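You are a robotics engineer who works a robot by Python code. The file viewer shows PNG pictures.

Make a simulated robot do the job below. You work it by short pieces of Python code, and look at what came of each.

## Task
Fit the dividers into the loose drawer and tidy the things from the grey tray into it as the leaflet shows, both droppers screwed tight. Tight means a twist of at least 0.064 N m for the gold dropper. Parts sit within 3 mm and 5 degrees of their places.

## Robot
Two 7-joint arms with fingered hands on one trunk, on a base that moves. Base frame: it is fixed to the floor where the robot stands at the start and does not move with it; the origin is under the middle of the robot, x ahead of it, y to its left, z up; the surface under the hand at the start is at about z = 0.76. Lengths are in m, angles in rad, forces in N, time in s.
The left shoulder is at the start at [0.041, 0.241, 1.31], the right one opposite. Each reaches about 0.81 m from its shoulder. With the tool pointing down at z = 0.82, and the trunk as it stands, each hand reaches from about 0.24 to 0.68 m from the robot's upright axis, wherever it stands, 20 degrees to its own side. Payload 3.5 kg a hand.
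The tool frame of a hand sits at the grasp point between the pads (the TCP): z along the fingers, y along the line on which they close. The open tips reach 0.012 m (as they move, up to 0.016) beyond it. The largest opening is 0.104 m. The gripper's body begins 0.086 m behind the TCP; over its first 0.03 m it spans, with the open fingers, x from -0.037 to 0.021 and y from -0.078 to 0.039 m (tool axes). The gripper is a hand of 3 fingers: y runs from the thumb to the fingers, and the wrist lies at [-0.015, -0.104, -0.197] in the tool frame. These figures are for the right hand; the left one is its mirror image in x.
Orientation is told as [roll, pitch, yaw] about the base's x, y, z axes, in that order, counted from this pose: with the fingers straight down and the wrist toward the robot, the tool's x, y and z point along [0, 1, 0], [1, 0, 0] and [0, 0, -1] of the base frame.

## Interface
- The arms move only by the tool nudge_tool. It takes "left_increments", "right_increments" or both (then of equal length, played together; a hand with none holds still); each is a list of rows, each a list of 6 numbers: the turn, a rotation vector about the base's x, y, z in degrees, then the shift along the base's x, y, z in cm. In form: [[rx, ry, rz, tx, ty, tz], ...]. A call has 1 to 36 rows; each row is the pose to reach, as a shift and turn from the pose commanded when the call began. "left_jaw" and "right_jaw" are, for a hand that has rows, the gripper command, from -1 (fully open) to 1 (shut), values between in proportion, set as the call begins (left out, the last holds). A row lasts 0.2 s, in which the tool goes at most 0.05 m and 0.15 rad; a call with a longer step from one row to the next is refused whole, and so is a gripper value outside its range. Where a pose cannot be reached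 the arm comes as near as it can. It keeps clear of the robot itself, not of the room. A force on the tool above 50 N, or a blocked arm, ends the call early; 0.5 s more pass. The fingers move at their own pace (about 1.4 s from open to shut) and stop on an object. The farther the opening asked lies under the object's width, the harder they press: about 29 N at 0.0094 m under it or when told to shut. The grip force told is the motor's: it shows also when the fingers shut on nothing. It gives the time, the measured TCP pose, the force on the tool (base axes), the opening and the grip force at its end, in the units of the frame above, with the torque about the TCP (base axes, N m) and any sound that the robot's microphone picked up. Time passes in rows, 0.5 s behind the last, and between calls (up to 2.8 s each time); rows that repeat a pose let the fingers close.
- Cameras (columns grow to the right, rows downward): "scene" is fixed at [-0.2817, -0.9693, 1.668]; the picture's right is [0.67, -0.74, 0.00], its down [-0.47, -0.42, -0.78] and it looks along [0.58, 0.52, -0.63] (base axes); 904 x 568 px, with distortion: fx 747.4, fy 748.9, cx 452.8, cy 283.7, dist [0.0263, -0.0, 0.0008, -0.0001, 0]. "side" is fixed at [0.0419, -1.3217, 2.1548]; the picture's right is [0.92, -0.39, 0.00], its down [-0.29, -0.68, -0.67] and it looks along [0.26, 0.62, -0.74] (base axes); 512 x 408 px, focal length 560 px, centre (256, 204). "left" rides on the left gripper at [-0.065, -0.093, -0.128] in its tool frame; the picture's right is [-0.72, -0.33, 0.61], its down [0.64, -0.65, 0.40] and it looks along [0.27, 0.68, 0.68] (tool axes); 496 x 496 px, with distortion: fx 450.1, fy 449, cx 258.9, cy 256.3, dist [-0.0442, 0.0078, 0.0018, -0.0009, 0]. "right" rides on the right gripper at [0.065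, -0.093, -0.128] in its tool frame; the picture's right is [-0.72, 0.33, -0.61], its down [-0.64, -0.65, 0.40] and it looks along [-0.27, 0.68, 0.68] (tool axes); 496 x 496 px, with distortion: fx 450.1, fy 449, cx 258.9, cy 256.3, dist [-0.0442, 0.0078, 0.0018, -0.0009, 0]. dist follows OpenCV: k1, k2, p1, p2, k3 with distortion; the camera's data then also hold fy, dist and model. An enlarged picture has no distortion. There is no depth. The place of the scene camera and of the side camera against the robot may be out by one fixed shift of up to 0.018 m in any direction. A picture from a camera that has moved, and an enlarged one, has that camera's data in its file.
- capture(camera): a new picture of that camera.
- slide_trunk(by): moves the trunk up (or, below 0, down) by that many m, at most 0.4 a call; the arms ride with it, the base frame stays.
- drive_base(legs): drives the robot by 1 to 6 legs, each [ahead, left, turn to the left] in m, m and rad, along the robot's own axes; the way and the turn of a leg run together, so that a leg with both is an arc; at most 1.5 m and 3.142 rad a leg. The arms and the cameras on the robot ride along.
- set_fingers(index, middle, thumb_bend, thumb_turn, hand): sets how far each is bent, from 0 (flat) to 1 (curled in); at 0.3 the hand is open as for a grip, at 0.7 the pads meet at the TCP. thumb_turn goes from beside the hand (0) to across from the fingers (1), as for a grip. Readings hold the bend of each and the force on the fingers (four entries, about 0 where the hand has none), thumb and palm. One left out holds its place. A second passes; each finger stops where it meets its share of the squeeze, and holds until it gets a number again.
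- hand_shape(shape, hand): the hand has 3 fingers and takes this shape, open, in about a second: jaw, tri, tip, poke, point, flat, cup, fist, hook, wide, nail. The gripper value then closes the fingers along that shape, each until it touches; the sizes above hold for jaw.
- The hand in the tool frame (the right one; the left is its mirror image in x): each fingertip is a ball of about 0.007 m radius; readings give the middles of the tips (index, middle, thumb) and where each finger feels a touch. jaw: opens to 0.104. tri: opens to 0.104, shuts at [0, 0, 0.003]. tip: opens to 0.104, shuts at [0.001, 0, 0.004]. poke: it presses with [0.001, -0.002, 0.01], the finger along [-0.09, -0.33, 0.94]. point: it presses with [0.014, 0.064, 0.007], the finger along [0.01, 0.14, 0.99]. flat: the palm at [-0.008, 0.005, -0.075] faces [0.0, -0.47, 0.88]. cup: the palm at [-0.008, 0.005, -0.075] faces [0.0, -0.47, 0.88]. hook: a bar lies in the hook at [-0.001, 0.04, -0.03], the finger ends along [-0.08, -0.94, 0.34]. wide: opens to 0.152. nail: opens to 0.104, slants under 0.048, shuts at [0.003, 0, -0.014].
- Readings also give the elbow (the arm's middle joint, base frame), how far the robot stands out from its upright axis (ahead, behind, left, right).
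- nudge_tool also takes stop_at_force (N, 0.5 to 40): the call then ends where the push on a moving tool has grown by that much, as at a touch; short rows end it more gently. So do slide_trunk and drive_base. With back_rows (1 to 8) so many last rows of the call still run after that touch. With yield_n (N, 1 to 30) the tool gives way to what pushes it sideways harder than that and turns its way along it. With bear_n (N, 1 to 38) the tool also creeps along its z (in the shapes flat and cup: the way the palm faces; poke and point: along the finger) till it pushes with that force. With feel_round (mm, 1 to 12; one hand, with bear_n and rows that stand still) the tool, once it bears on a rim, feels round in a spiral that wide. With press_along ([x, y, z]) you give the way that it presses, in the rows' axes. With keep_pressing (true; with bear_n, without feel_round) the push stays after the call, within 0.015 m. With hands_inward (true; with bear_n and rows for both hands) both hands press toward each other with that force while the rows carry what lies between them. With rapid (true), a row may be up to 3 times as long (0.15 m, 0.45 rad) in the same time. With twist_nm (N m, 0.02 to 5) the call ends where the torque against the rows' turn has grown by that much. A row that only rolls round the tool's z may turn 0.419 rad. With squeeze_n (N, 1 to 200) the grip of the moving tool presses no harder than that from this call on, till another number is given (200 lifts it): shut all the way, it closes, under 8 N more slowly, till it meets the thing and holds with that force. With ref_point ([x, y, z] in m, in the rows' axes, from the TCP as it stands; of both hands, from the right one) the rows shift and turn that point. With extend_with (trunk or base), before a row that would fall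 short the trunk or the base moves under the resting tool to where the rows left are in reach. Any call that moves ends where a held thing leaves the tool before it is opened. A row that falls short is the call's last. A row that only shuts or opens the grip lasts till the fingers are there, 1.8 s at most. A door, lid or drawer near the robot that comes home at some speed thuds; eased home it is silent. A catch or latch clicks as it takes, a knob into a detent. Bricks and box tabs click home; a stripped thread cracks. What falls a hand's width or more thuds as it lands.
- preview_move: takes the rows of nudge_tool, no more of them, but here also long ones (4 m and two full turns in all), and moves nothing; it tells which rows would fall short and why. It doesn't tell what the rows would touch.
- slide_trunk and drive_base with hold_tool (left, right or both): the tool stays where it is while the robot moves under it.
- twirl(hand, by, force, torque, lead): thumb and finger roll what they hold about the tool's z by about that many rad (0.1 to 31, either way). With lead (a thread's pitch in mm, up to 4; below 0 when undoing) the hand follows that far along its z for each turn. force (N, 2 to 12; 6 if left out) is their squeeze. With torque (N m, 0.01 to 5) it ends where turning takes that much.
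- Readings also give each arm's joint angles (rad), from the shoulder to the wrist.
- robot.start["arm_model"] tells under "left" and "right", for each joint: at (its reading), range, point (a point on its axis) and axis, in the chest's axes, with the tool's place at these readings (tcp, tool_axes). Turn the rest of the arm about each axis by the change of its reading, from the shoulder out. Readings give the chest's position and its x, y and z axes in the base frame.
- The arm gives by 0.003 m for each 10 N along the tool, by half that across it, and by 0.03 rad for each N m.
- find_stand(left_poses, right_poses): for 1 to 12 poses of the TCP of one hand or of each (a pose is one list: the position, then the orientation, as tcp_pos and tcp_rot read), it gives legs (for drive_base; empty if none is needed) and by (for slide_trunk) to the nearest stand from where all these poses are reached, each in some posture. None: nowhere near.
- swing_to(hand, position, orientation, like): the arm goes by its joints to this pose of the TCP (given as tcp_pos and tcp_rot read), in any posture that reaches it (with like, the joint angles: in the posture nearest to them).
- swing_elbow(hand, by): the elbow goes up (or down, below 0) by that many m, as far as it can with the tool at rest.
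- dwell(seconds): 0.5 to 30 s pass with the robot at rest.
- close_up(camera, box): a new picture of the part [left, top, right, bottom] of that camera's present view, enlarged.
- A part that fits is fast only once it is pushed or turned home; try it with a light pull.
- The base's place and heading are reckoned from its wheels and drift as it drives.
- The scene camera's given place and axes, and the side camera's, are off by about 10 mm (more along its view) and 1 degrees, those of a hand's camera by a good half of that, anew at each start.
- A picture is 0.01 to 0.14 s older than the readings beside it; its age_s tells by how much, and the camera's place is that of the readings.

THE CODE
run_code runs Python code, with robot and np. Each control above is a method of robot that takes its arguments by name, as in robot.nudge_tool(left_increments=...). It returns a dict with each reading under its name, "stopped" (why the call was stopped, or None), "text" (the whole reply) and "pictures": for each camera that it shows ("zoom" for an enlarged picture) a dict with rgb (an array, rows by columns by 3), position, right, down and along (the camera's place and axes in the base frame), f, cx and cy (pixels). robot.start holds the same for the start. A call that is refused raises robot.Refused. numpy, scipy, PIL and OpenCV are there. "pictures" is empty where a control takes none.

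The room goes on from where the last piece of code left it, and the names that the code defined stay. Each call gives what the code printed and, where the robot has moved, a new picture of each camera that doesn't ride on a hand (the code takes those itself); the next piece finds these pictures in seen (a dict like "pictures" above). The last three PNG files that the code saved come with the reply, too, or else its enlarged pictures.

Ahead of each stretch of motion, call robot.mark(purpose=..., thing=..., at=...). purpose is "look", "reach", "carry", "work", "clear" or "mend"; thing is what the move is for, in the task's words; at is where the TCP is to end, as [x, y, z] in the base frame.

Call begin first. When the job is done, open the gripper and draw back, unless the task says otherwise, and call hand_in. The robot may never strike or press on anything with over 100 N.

Request:
begin()

```text
The code runs in /workdir/runs/start0.
t: 0.0
left_tcp_pos: [0.4094, -0.0079, 1.055]
left_tcp_rot: [-0.001, 0.0, -0.001]
left_wrist_force: [0.8, 0.4, 0.7]
left_moment: [0.04, 0.01, 0.01]
left_grip_width: 0.1038
left_grasp_force: 0.2
left_shape: jaw
left_bend: [0.3, 0.3, 0.3, 0.97]
left_finger forces: [0.0, 0.0, 0.0, 0.0, 0.0, 0.0]
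left_fingertips: [[-0.0059, 0.0582, 0.0023], [0.0111, 0.0594, 0.0039], [0.0, -0.0591, 0.0017]]
left_joint angles: [0.565, -0.124, -0.801, 2.023, -0.204, -2.005, 0.703]
left_elbow: [0.2018, 0.1815, 1.0611]
right_tcp_pos: [0.3034, -0.3887, 1.0412]
right_tcp_rot: [0.001, 0.001, 0.003]
right_wrist_force: [0.0, -0.2, 0.0]
right_moment: [0.0, -0.01, -0.02]
right_grip_width: 0.1038
right_grasp_force: 0.1
right_shape: jaw
right_bend: [0.3, 0.3, 0.3, 0.97]
right_finger forces: [0.0, 0.0, 0.1, 0.0, 0.0, 0.0]
right_fingertips: [[0.0057, 0.0584, 0.0023], [-0.0116, 0.0588, 0.0038], [0.0003, -0.059, 0.0022]]
right_joint angles: [-0.635, 0.873, 0.698, 2.501, 0.906, -1.309, 0.389]
right_elbow: [-0.056, -0.4842, 1.1593]
trunk travel left (down, up): [-0.406, 0.348]
robot x, y, heading: [0.0045, -0.0028, 0.003]
stands out: [0.486, 0.24, 0.299, 0.558]
chest position: [0.0201, 0.0007, 1.3125]
chest axes: [[0.9983, 0.0, -0.0586], [0.0, 1.0, 0.0], [0.0586, 0.0, 0.9983]]
at 0 s; pictures: scene, side
```

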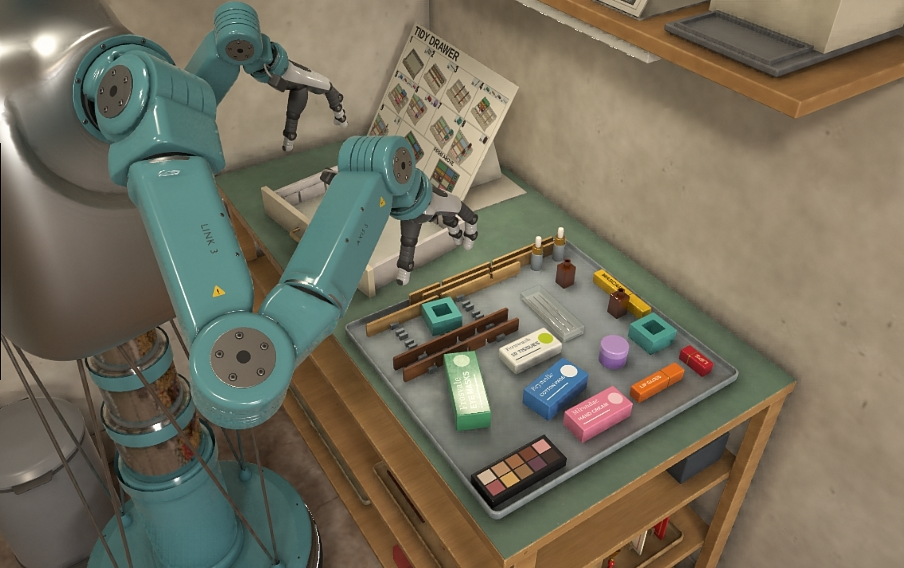

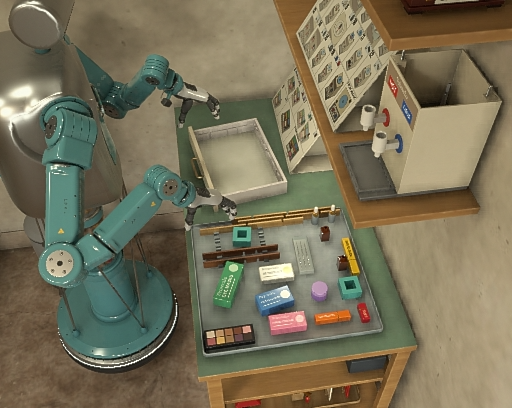

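```python
import numpy as np, cv2
from PIL import Image
print(robot.start.keys())
for k,v in robot.start['pictures'].items():
    print(k,{a:(b if a!='rgb' else b.shape) for a,b in v.items()})
print(robot.start['arm_model'])
def save(p,name): Image.fromarray(np.asarray(p['rgb']).astype(np.uint8)).save(name)
r=robot.close_up(camera='scene',box=[360,10,530,210]); print(r['text']); save(r['pictures']['zoom'],'a.png')
r=robot.capture(camera='left'); save(r['pictures']['left'],'b.png'); print(r['text'])
r=robot.capture(camera='right'); save(r['pictures']['right'],'c.png')
```

```text
dict_keys(['stopped', 'text', 't', 'left_tcp_pos', 'left_tcp_rot', 'left_wrist_force', 'left_moment', 'left_grip_width', 'left_grasp_force', 'left_shape', 'left_bend', 'left_finger forces', 'left_fingertips', 'left_joint angles', 'left_elbow', 'right_tcp_pos', 'right_tcp_rot', 'right_wrist_force', 'right_moment', 'right_grip_width', 'right_grasp_force', 'right_shape', 'right_bend', 'right_finger forces', 'right_fingertips', 'right_joint angles', 'right_elbow', 'trunk travel left (down, up)', 'robot x, y, heading', 'stands out', 'chest position', 'chest axes', 'pictures', 'arm_model'])
scene {'position': array([-0.2817, -0.9693,  1.668 ]), 'right': array([ 0.6717, -0.7409,  0.    ]), 'down': array([-0.4655, -0.4221, -0.7779]), 'along': array([ 0.5763,  0.5225, -0.6284]), 'f': 747.4, 'cx': 452.8, 'cy': 283.7, 'fy': 748.9, 'dist': array([ 0.0263, -0.    ,  0.0008, -0.0001,  0.    ]), 'model': 'radial', 'age_s': 0.06, 'rgb': (568, 904, 3)}
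right {'position': array([ 0.2115, -0.324 ,  1.169 ]), 'right': array([ 0.3257, -0.7195,  0.6135]), 'down': array([-0.6533, -0.6403, -0.4041]), 'along': array([ 0.6835, -0.2691, -0.6786]), 'f': 450.1, 'cx': 258.9, 'cy': 256.3, 'fy': 449.0, 'dist': array([-0.0442,  0.0078,  0.0018, -0.0009,  0.    ]), 'model': 'radial', 'age_s': 0.033, 'rgb': (496, 496, 3)}
left {'position': array([ 0.3171, -0.0726,  1.1833]), 'right': array([-0.3257, -0.7184, -0.6147]), 'down': array([-0.6534,  0.641 , -0.4028]), 'along': array([ 0.6834,  0.2704, -0.6781]), 'f': 450.1, 'cx': 258.9, 'cy': 256.3, 'fy': 449.0, 'dist': array([-0.0442,  0.0078,  0.0018, -0.0009,  0.    ]), 'model': 'radial', 'age_s': 0.042, 'rgb': (496, 496, 3)}
side {'position': array([ 0.0419, -1.3217,  2.1548]), 'right': array([ 0.9195, -0.393 ,  0.    ]), 'down': array([-0.2905, -0.6796, -0.6736]), 'along': array([ 0.2647,  0.6194, -0.7391]), 'f': 560.5, 'cx': 256.0, 'cy': 204.0, 'age_s': 0.076, 'rgb': (408, 512, 3)}
{'left': {'at': [0.56479, -0.12339, -0.80041, 2.02301, -0.20508, -2.00538, 0.70354], 'range': [[-1.15192, 2.96706], [-0.40143, 2.56563], [-2.56563, 2.56563], [0.03491, 2.51327], [-2.86234, 2.86234], [-2.00713, 2.00713], [-3.00197, 3.00197]], 'point': [[0.02, 0.1735, 0.0], [0.02, 0.2405, 0.0], [0.0681, 0.2294, -0.0758], [0.1957, 0.1829, -0.24], [0.2389, 0.1185, -0.1875], [0.2871, 0.0074, -0.042], [0.3227, 0.0075, -0.0839]], 'axis': [[0.0, -1.0, 0.0], [0.8447, 0.0, 0.5352], [-0.5311, 0.1231, 0.8383], [-0.6521, -0.6911, -0.3117], [-0.2545, 0.5868, -0.7687], [-0.493, -0.7625, -0.4189], [-0.6475, -0.0001, 0.7621]], 'slides': [False, False, False, False, False, False, False], 'tcp': [0.4029, -0.0076, -0.2328], 'tool_axes': [[0.0, 1.0, 0.0001], [0.9983, 0.0, 0.0585], [0.0585, 0.0001, -0.9983]]}, 'right': {'at': [-0.63478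, 0.87232, 0.69848, 2.50158, 0.9067, -1.30847, 0.38868], 'range': [[-1.15192, 2.96706], [-0.40143, 2.56563], [-2.56563, 2.56563], [0.03491, 2.51327], [-2.86234, 2.86234], [-2.00713, 2.00713], [-3.00197, 3.00197]], 'point': [[0.02, -0.1735, 0.0], [0.02, -0.2405, 0.0], [-0.0145, -0.3098, -0.0468], [-0.0689, -0.4834, -0.1578], [0.0211, -0.4733, -0.1341], [0.1817, -0.4038, -0.062], [0.2173, -0.4038, -0.1039]], 'axis': [[0.0, -1.0, 0.0], [-0.8052, 0.0, 0.5931], [-0.3813, -0.7659, -0.5177], [-0.1698, -0.4925, 0.8536], [0.8486, 0.3673, 0.3808], [0.2899, -0.9249, 0.2462], [0.6474, 0.0001, -0.7621]], 'slides': [False, False, False, False, False, False, False], 'tcp': [0.2975, -0.3887, -0.2528], 'tool_axes': [[-0.0011, 1.0, -0.0009], [0.9983, 0.0012, 0.0584], [0.0584, -0.0008, -0.9983]]}}
2.87 times; it has an f, cx and cy of its own
taken
at 0 s; pictures: a.png, b.png, c.png
```

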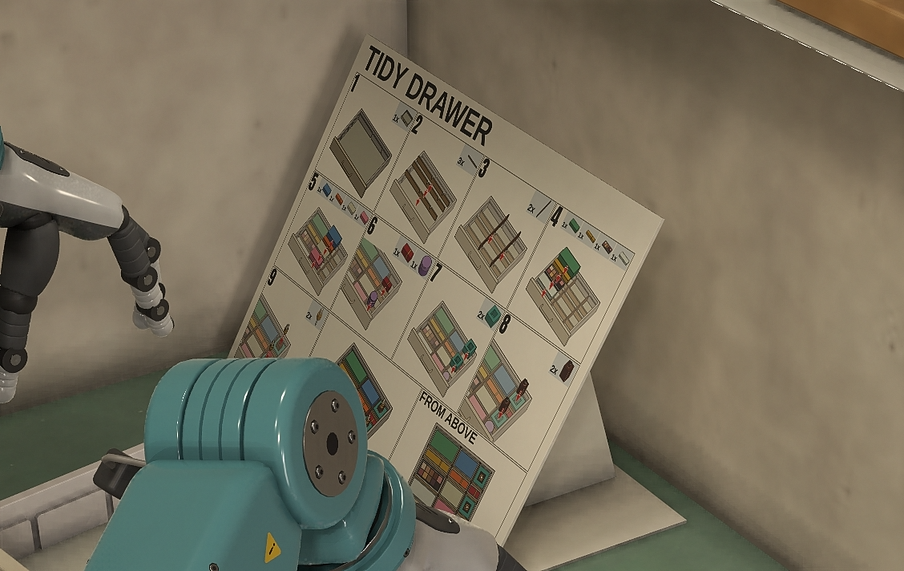

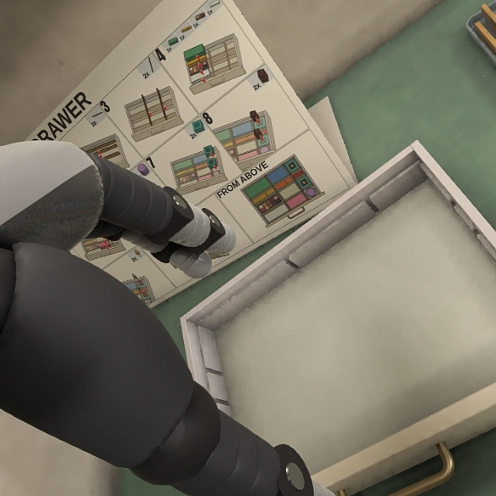

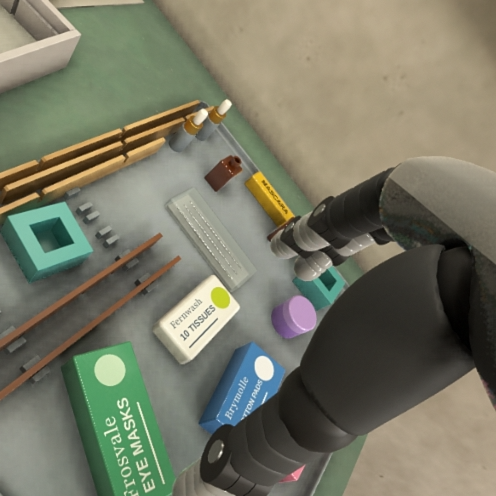

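```python
def zoom(cam,box,name=None):
    r=robot.close_up(camera=cam,box=box); p=r['pictures']['zoom']
    if name: save(p,name)
    return p
p=zoom('left',[235,145,325,235],'a.png'); print({a:(b if a!='rgb' else b.shape) for a,b in p.items()})
p=zoom('left',[160,0,260,100],'b.png')
p=zoom('left',[160,60,290,200],'c.png')
```

```text
{'position': array([ 0.3171, -0.0726,  1.1833]), 'right': array([-0.3257, -0.7184, -0.6147]), 'down': array([-0.6534,  0.641 , -0.4028]), 'along': array([ 0.6834,  0.2704, -0.6781]), 'f': 2457.9, 'cx': 131.8, 'cy': 612.4, 'age_s': 0.042, 'rgb': (496, 496, 3)}
at 0 s; pictures: a.png, b.png, c.png
```

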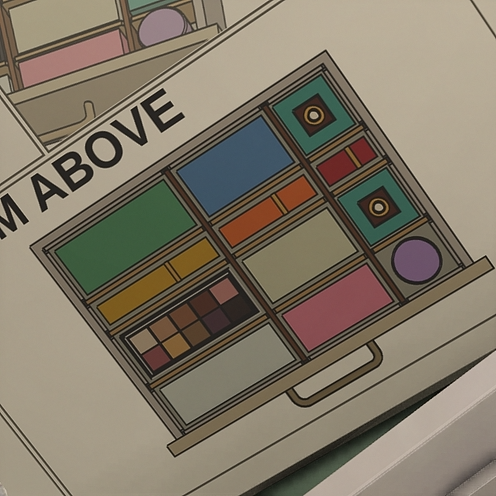

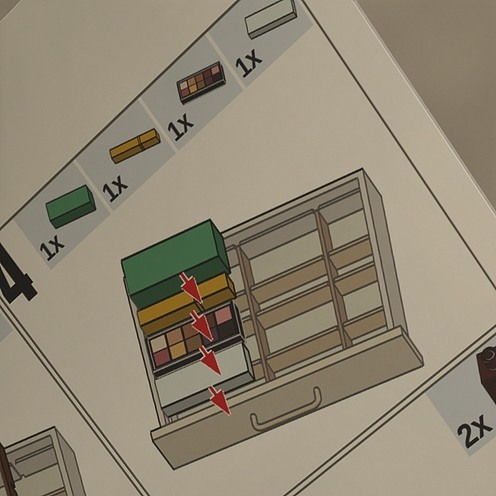

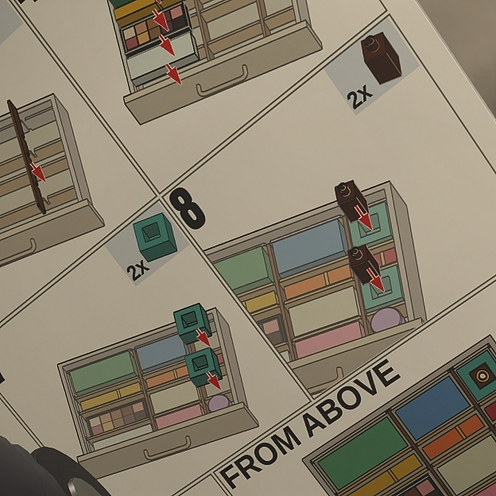

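```python
p=zoom('scene',[385,35,475,110],'a.png')
p=zoom('scene',[365,70,460,155],'b.png')
p=zoom('left',[80,70,190,180],'c.png')
```

```text
at 0 s; pictures: a.png, b.png, c.png
```

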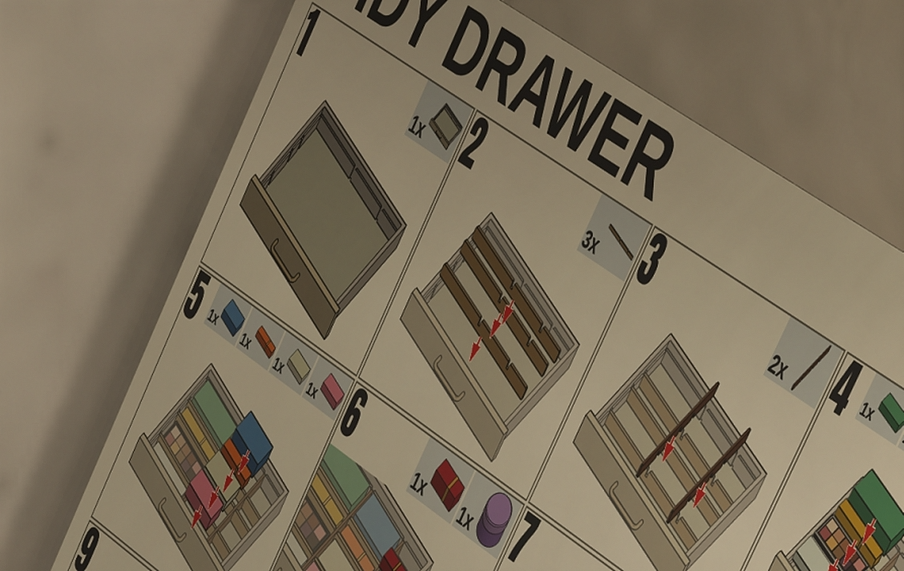

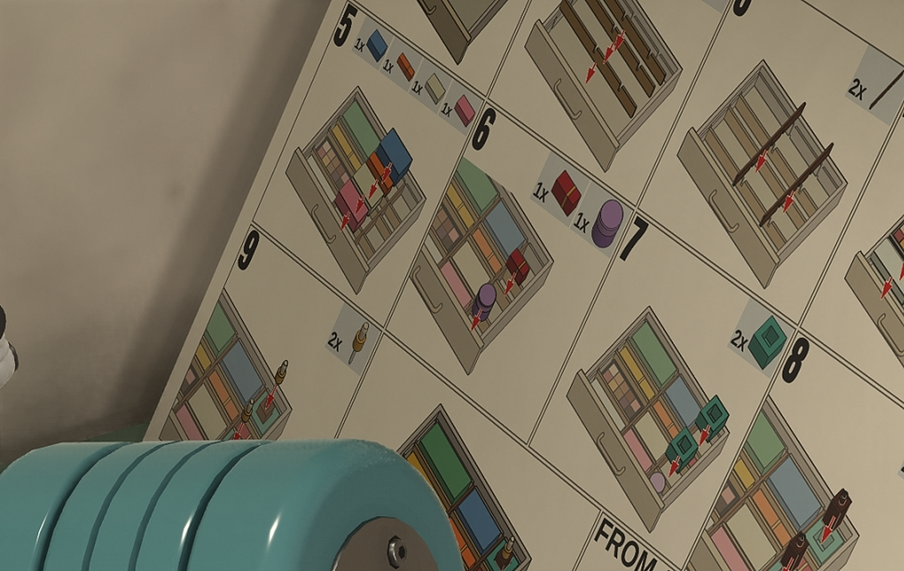

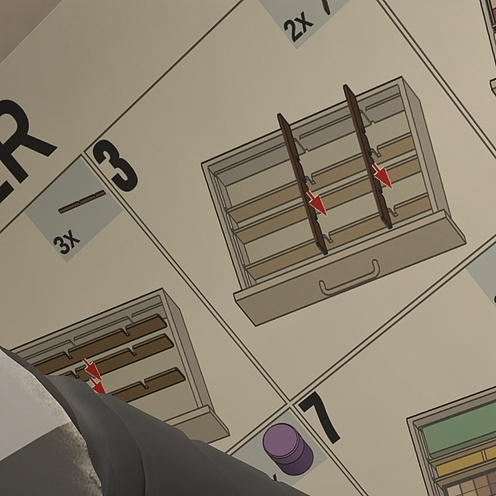

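```python
p=zoom('scene',[340,220,600,390],'a.png')
p=zoom('scene',[510,210,750,400],'b.png')
p=zoom('scene',[430,320,700,530],'c.png')
```

```text
at 0 s; pictures: a.png, b.png, c.png
```

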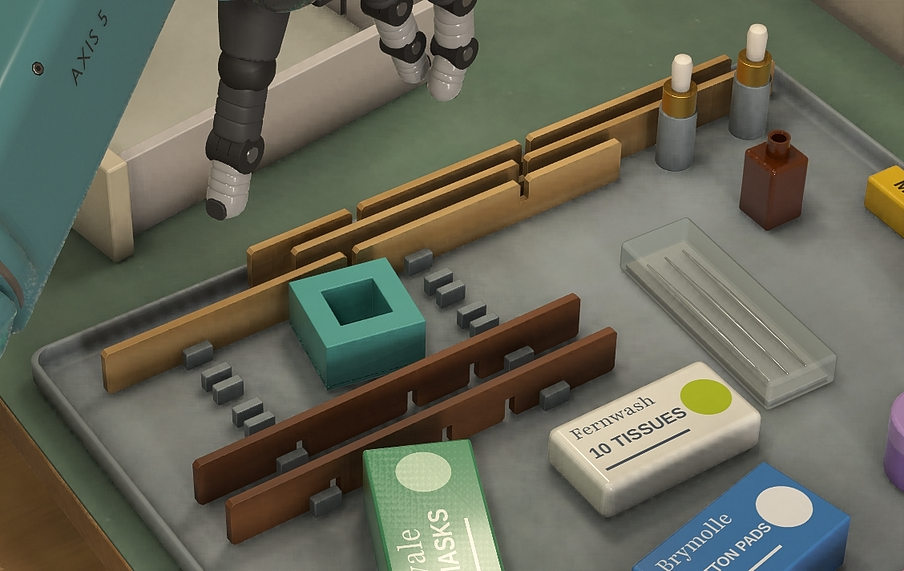

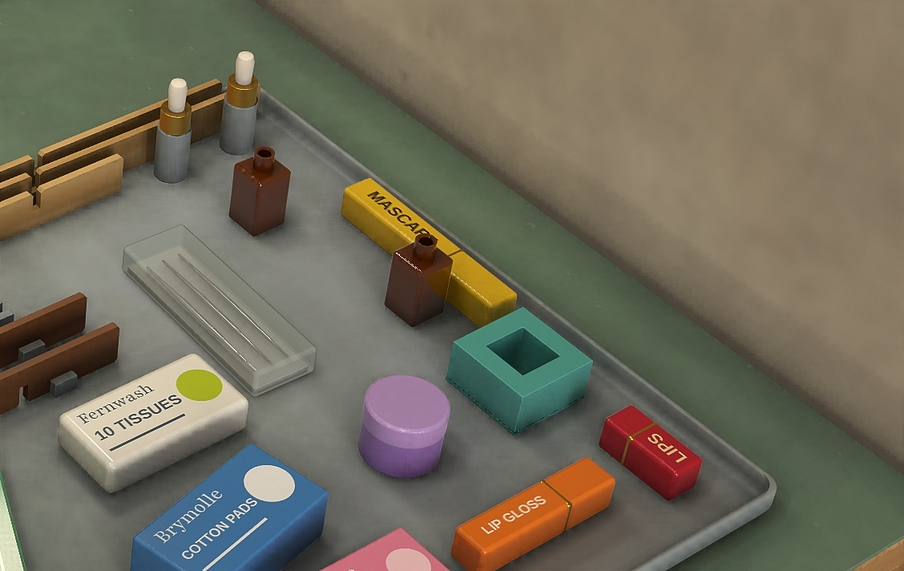

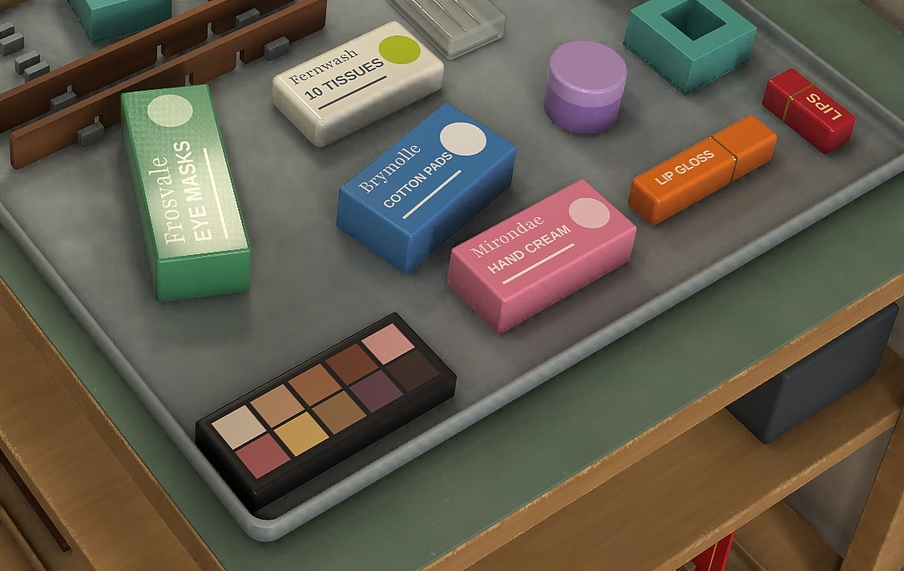

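```python
p=zoom('side',[180,105,310,210],'a.png')
p=zoom('side',[185,195,395,365],'b.png')
p=zoom('side',[255,60,355,180],'c.png')
```

```text
at 0 s; pictures: a.png, b.png, c.png
```

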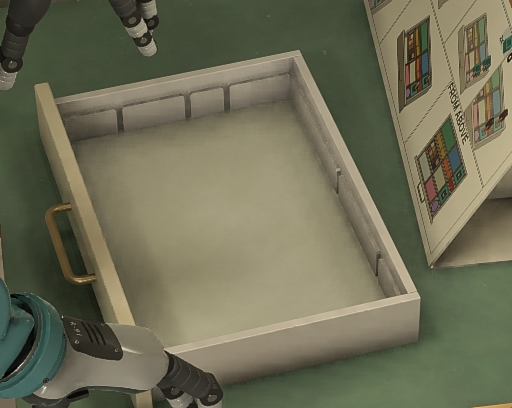

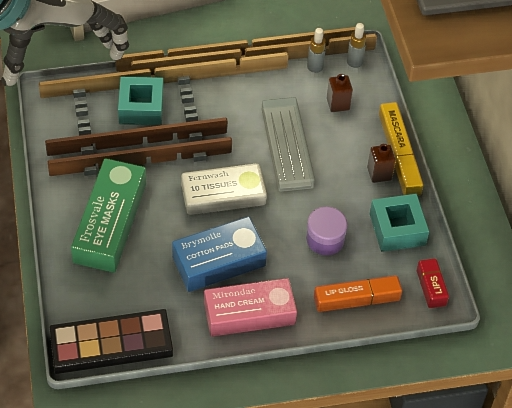

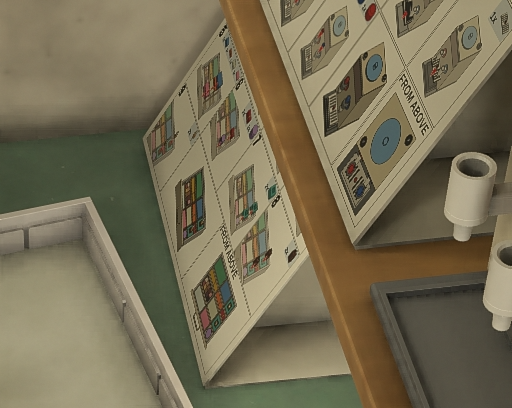

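```python
p=zoom('right',[0,130,120,250],'a.png')
p=zoom('right',[110,80,250,220],'b.png')
p=zoom('right',[0,200,200,400],'c.png')
```

```text
at 0 s; pictures: a.png, b.png, c.png
```

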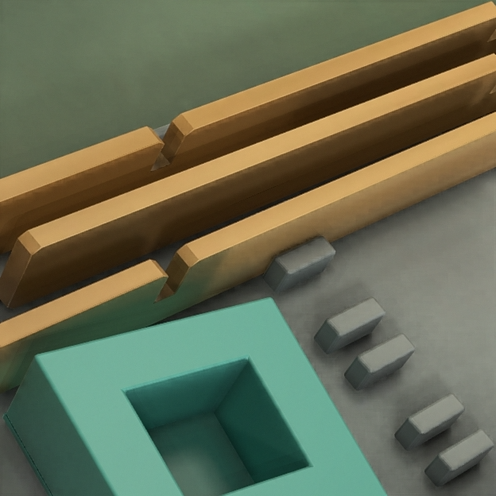

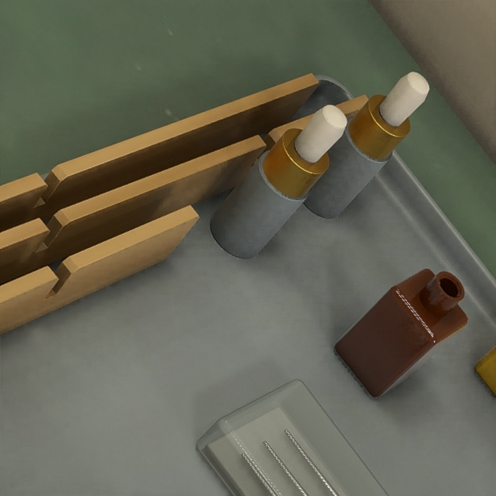

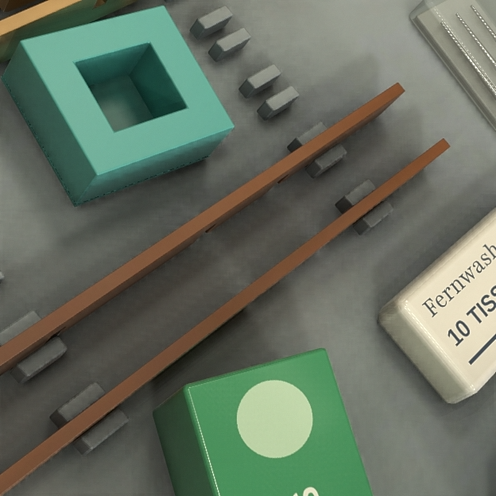

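```python
p=zoom('left',[340,125,496,281],'a.png')
p=zoom('left',[165,230,345,410],'b.png')
p=zoom('scene',[250,150,460,300],'c.png')
```

```text
at 0 s; pictures: a.png, b.png, c.png
```

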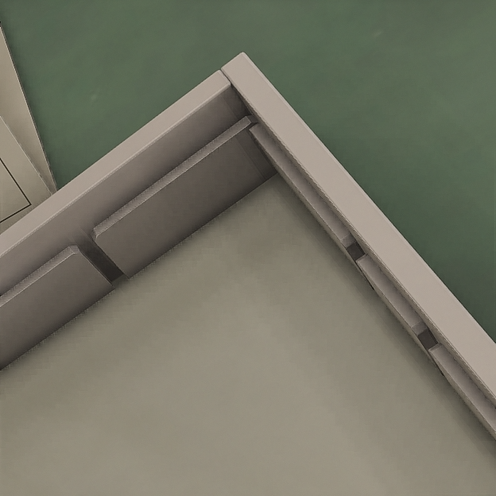

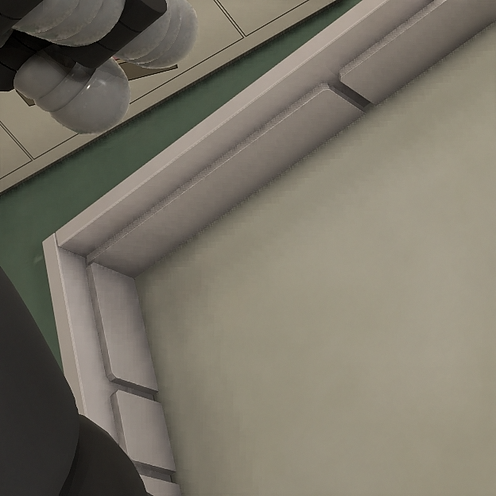

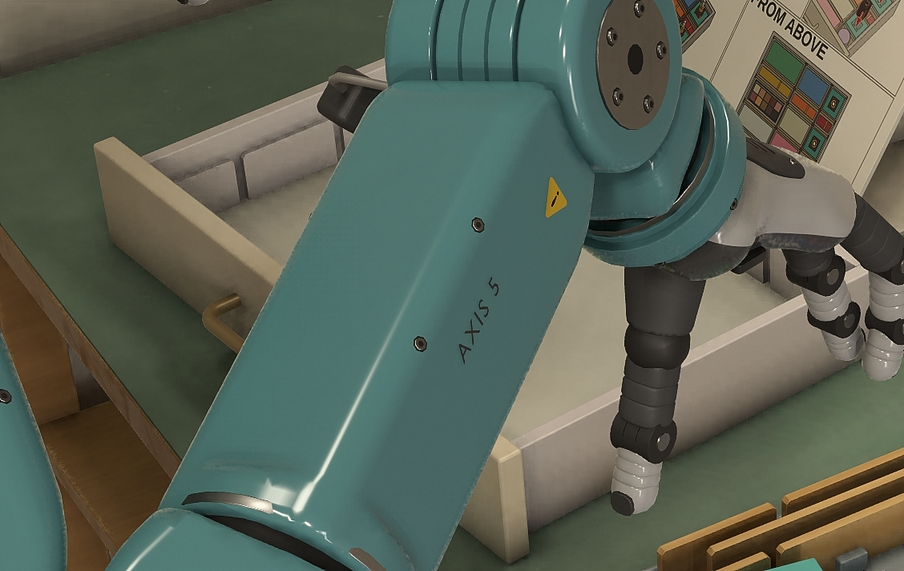

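```python
from scipy.spatial.transform import Rotation as Rot
from scipy.optimize import least_squares
np.set_printoptions(precision=4,suppress=True,linewidth=160)
def camR(p):
    R=np.array([p['right'],p['down'],p['along']],float).T
    U,_,Vt=np.linalg.svd(R); return U@Vt
def Kof(p): return np.array([[p['f'],0,p['cx']],[0,p.get('fy',p['f']),p['cy']],[0,0,1.]])
def ray0(p,uv):
    uv=np.array(uv,float).reshape(-1,1,2)
    d=np.array(p.get('dist',np.zeros(5)),float)
    n=cv2.undistortPoints(uv,Kof(p),d).reshape(-1,2)
    return np.c_[n,np.ones(len(n))]
def tri0(obs):
    A=np.zeros((3,3));b=np.zeros(3);L=[]
    for p,uv in obs:
        d=camR(p)@ray0(p,uv)[0]; d/=np.linalg.norm(d); M=np.eye(3)-np.outer(d,d); A+=M;b+=M@p['position'];L.append((M,p['position']))
    X=np.linalg.solve(A,b); return X,[round(float(np.linalg.norm(M@(X-o)))*1000,1) for M,o in L]
def onz0(p,uv,z):
    d=camR(p)@ray0(p,uv)[0]; o=np.array(p['position']); return o+d*(z-o[2])/d[2]
Z={}
Z['s1']=zoom('scene',[340,220,600,390]);Z['s2']=zoom('scene',[510,210,750,400]);Z['s3']=zoom('scene',[430,320,700,530])
Z['d1']=zoom('side',[180,105,310,210]);Z['d2']=zoom('side',[185,195,395,365])
Z['r1']=zoom('right',[0,130,120,250]);Z['r2']=zoom('right',[110,80,250,220]);Z['r3']=zoom('right',[0,200,200,400])
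Z['l1']=zoom('left',[340,125,496,281]);Z['l2']=zoom('left',[165,230,345,410]);Z['s4']=zoom('scene',[250,150,460,300])
print('drawer back right top',tri0([(Z['l1'],(243,53)),(Z['d1'],(420,296))]))
print('drawer back left top',tri0([(Z['l2'],(43,240)),(Z['d1'],(299,50))]))
print('front panel left outer top',tri0([(Z['s4'],(94,145)),(Z['d1'],(35,86))]))
print('teal1 corner',tri0([(Z['s1'],(387,258)),(Z['r3'],(163,6)),(Z['d2'],(162,76))]))
print('teal1 corner',tri0([(Z['s1'],(326,349)),(Z['r3'],(95,174)),(Z['d2'],(119,113))]))
print('teal1 corner bottom',tri0([(Z['s1'],(329,388)),(Z['r3'],(76,205)),(Z['d2'],(120,126))]))
print('lips',tri0([(Z['s2'],(699,461)),(Z['d2'],(447,292))]))
print('palette',tri0([(Z['s3'],(256,496)),(Z['d2'],(55,363))]))
print('palette',tri0([(Z['s3'],(396,313)),(Z['d2'],(168,310))]))
print('dropper',tri0([(Z['s1'],(757,27)),(Z['d2'],(360,25)),(Z['r2'],(417,82))]))
for uv in [(104,349),(620,143),(250,247),(728,57),(292,252),(195,462),(578,295),(228,500),(613,328)]: print(uv,onz0(Z['s1'],uv,0.79))
```

```text
drawer back right top (array([ 0.66  , -0.1437,  0.8148]), [0.9, 0.9])
drawer back left top (array([0.6964, 0.208 , 0.8155]), [3.2, 3.2])
front panel left outer top (array([0.4301, 0.2064, 0.8554]), [0.4, 0.4])
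teal1 corner (array([ 0.4716, -0.2749,  0.8057]), [5.9, 6.5, 1.4])
teal1 corner (array([ 0.4006, -0.3006,  0.8011]), [5.7, 4.1, 3.8])
teal1 corner bottom (array([ 0.4007, -0.3016,  0.7747]), [5.7, 4.5, 3.5])
lips (array([ 0.6523, -0.696 ,  0.794 ]), [1.5, 1.5])
palette (array([ 0.2053, -0.6018,  0.7948]), [0.1, 0.1])
palette (array([ 0.3487, -0.584 ,  0.7894]), [2.5, 2.5])
dropper (array([ 0.7378, -0.3213,  0.8352]), [8.5, 2.7, 9.5])
(104, 349) [ 0.339  -0.2026  0.79  ]
(620, 143) [ 0.6589 -0.292   0.79  ]
(250, 247) [ 0.4492 -0.2003  0.79  ]
(728, 57) [ 0.7699 -0.2873  0.79  ]
(292, 252) [ 0.4616 -0.2203  0.79  ]
(195, 462) [ 0.3124 -0.2976  0.79  ]
(578, 295) [ 0.5384 -0.3584  0.79  ]
(228, 500) [ 0.3049 -0.3283  0.79  ]
(613, 328) [ 0.5301 -0.3888  0.79  ]
at 0 s; pictures: 031_zoom.png, 032_zoom.png, 033_zoom.png
```

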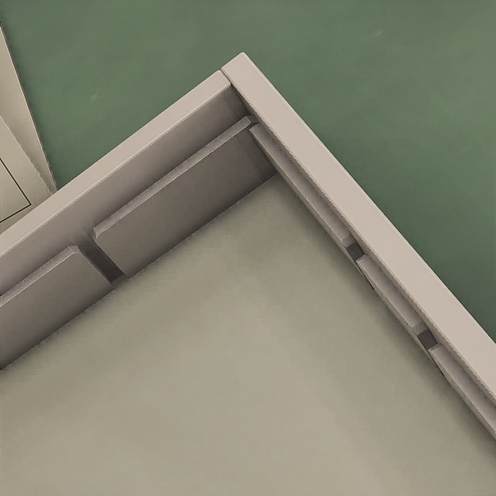

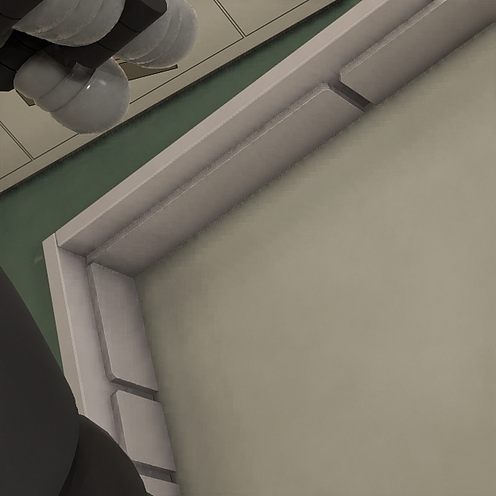

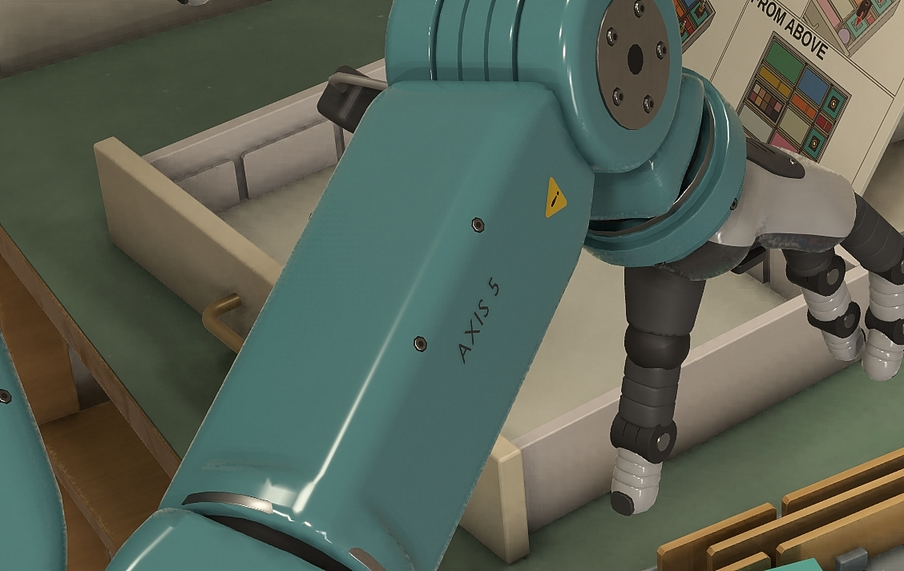

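```python
import time, pickle
SZ={'scene':(904,568),'side':(512,408),'left':(496,496),'right':(496,496)}
F0={'scene':747.4,'side':560.5,'left':450.1,'right':450.1}
EPOCH=0
def mosaic(cam,box=None,s=4.0):
    W,H=SZ[cam]
    if box is None: box=[0,0,W,H]
    tw,th=W/s,H/s
    nx=max(1,int(np.ceil((box[2]-box[0]-8)/(tw-8)))); ny=max(1,int(np.ceil((box[3]-box[1]-8)/(th-8))))
    xs=np.linspace(box[0],box[2]-tw,nx) if nx>1 else [np.clip((box[0]+box[2]-tw)/2,0,W-tw)]
    ys=np.linspace(box[1],box[3]-th,ny) if ny>1 else [np.clip((box[1]+box[3]-th)/2,0,H-th)]
    T=[]
    for y in ys:
        for x in xs:
            T.append(robot.close_up(camera=cam,box=[int(x),int(y),int(min(W,int(x)+tw)),int(min(H,int(y)+th))])['pictures']['zoom'])
    F=F0[cam]*s
    lo=np.min([[(0-t['cx'])/t['f'],(0-t['cy'])/t['f']] for t in T],0); hi=np.max([[(t['rgb'].shape[1]-t['cx'])/t['f'],(t['rgb'].shape[0]-t['cy'])/t['f']] for t in T],0)
    cx,cy=-lo*F; w,h=((hi-lo)*F).astype(int)
    acc=np.zeros((h,w,3),np.float32); wt=np.zeros((h,w),np.float32)
    for t in T:
        k=F/t['f']; M=np.array([[k,0,cx-k*t['cx']],[0,k,cy-k*t['cy']]])
        im=np.asarray(t['rgb']).astype(np.float32); hh,ww=im.shape[:2]
        m=np.minimum.outer(np.minimum(np.arange(hh),hh-1-np.arange(hh)),np.minimum(np.arange(ww),ww-1-np.arange(ww))).astype(np.float32); m=np.clip(m-2,0,20)
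        mw=cv2.warpAffine(m,M,(w,h)); acc+=cv2.warpAffine(im,M,(w,h),flags=cv2.INTER_CUBIC)*mw[...,None]; wt+=mw
    img=np.clip(acc/np.maximum(wt,1e-6)[...,None],0,255).astype(np.uint8)
    t=T[0]
    return dict(cam=cam,rgb=img,valid=wt>0.5,position=np.array(t['position'],float),R=camR(t),f=F,cx=cx,cy=cy,epoch=EPOCH)
V={}
t0=time.time()
V['sc0']=mosaic('scene',[240,130,810,568],5); print(time.time()-t0)
V['sd0']=mosaic('side',[160,70,420,385],6); print(time.time()-t0)
V['l0']=mosaic('left',None,4); V['r0']=mosaic('right',None,4); print(time.time()-t0)
for k in V: print(k,V[k]['rgb'].shape)
save(V['l0'],'a.png'); save(V['r0'],'b.png'); save(V['sd0'],'c.png')
```

```text
30.881720781326294
43.10468077659607
80.49709129333496
sc0 (2179, 2833, 3)
sd0 (1890, 1556, 3)
l0 (2041, 2044, 3)
r0 (2041, 2044, 3)
at 0 s; pictures: c.png
```

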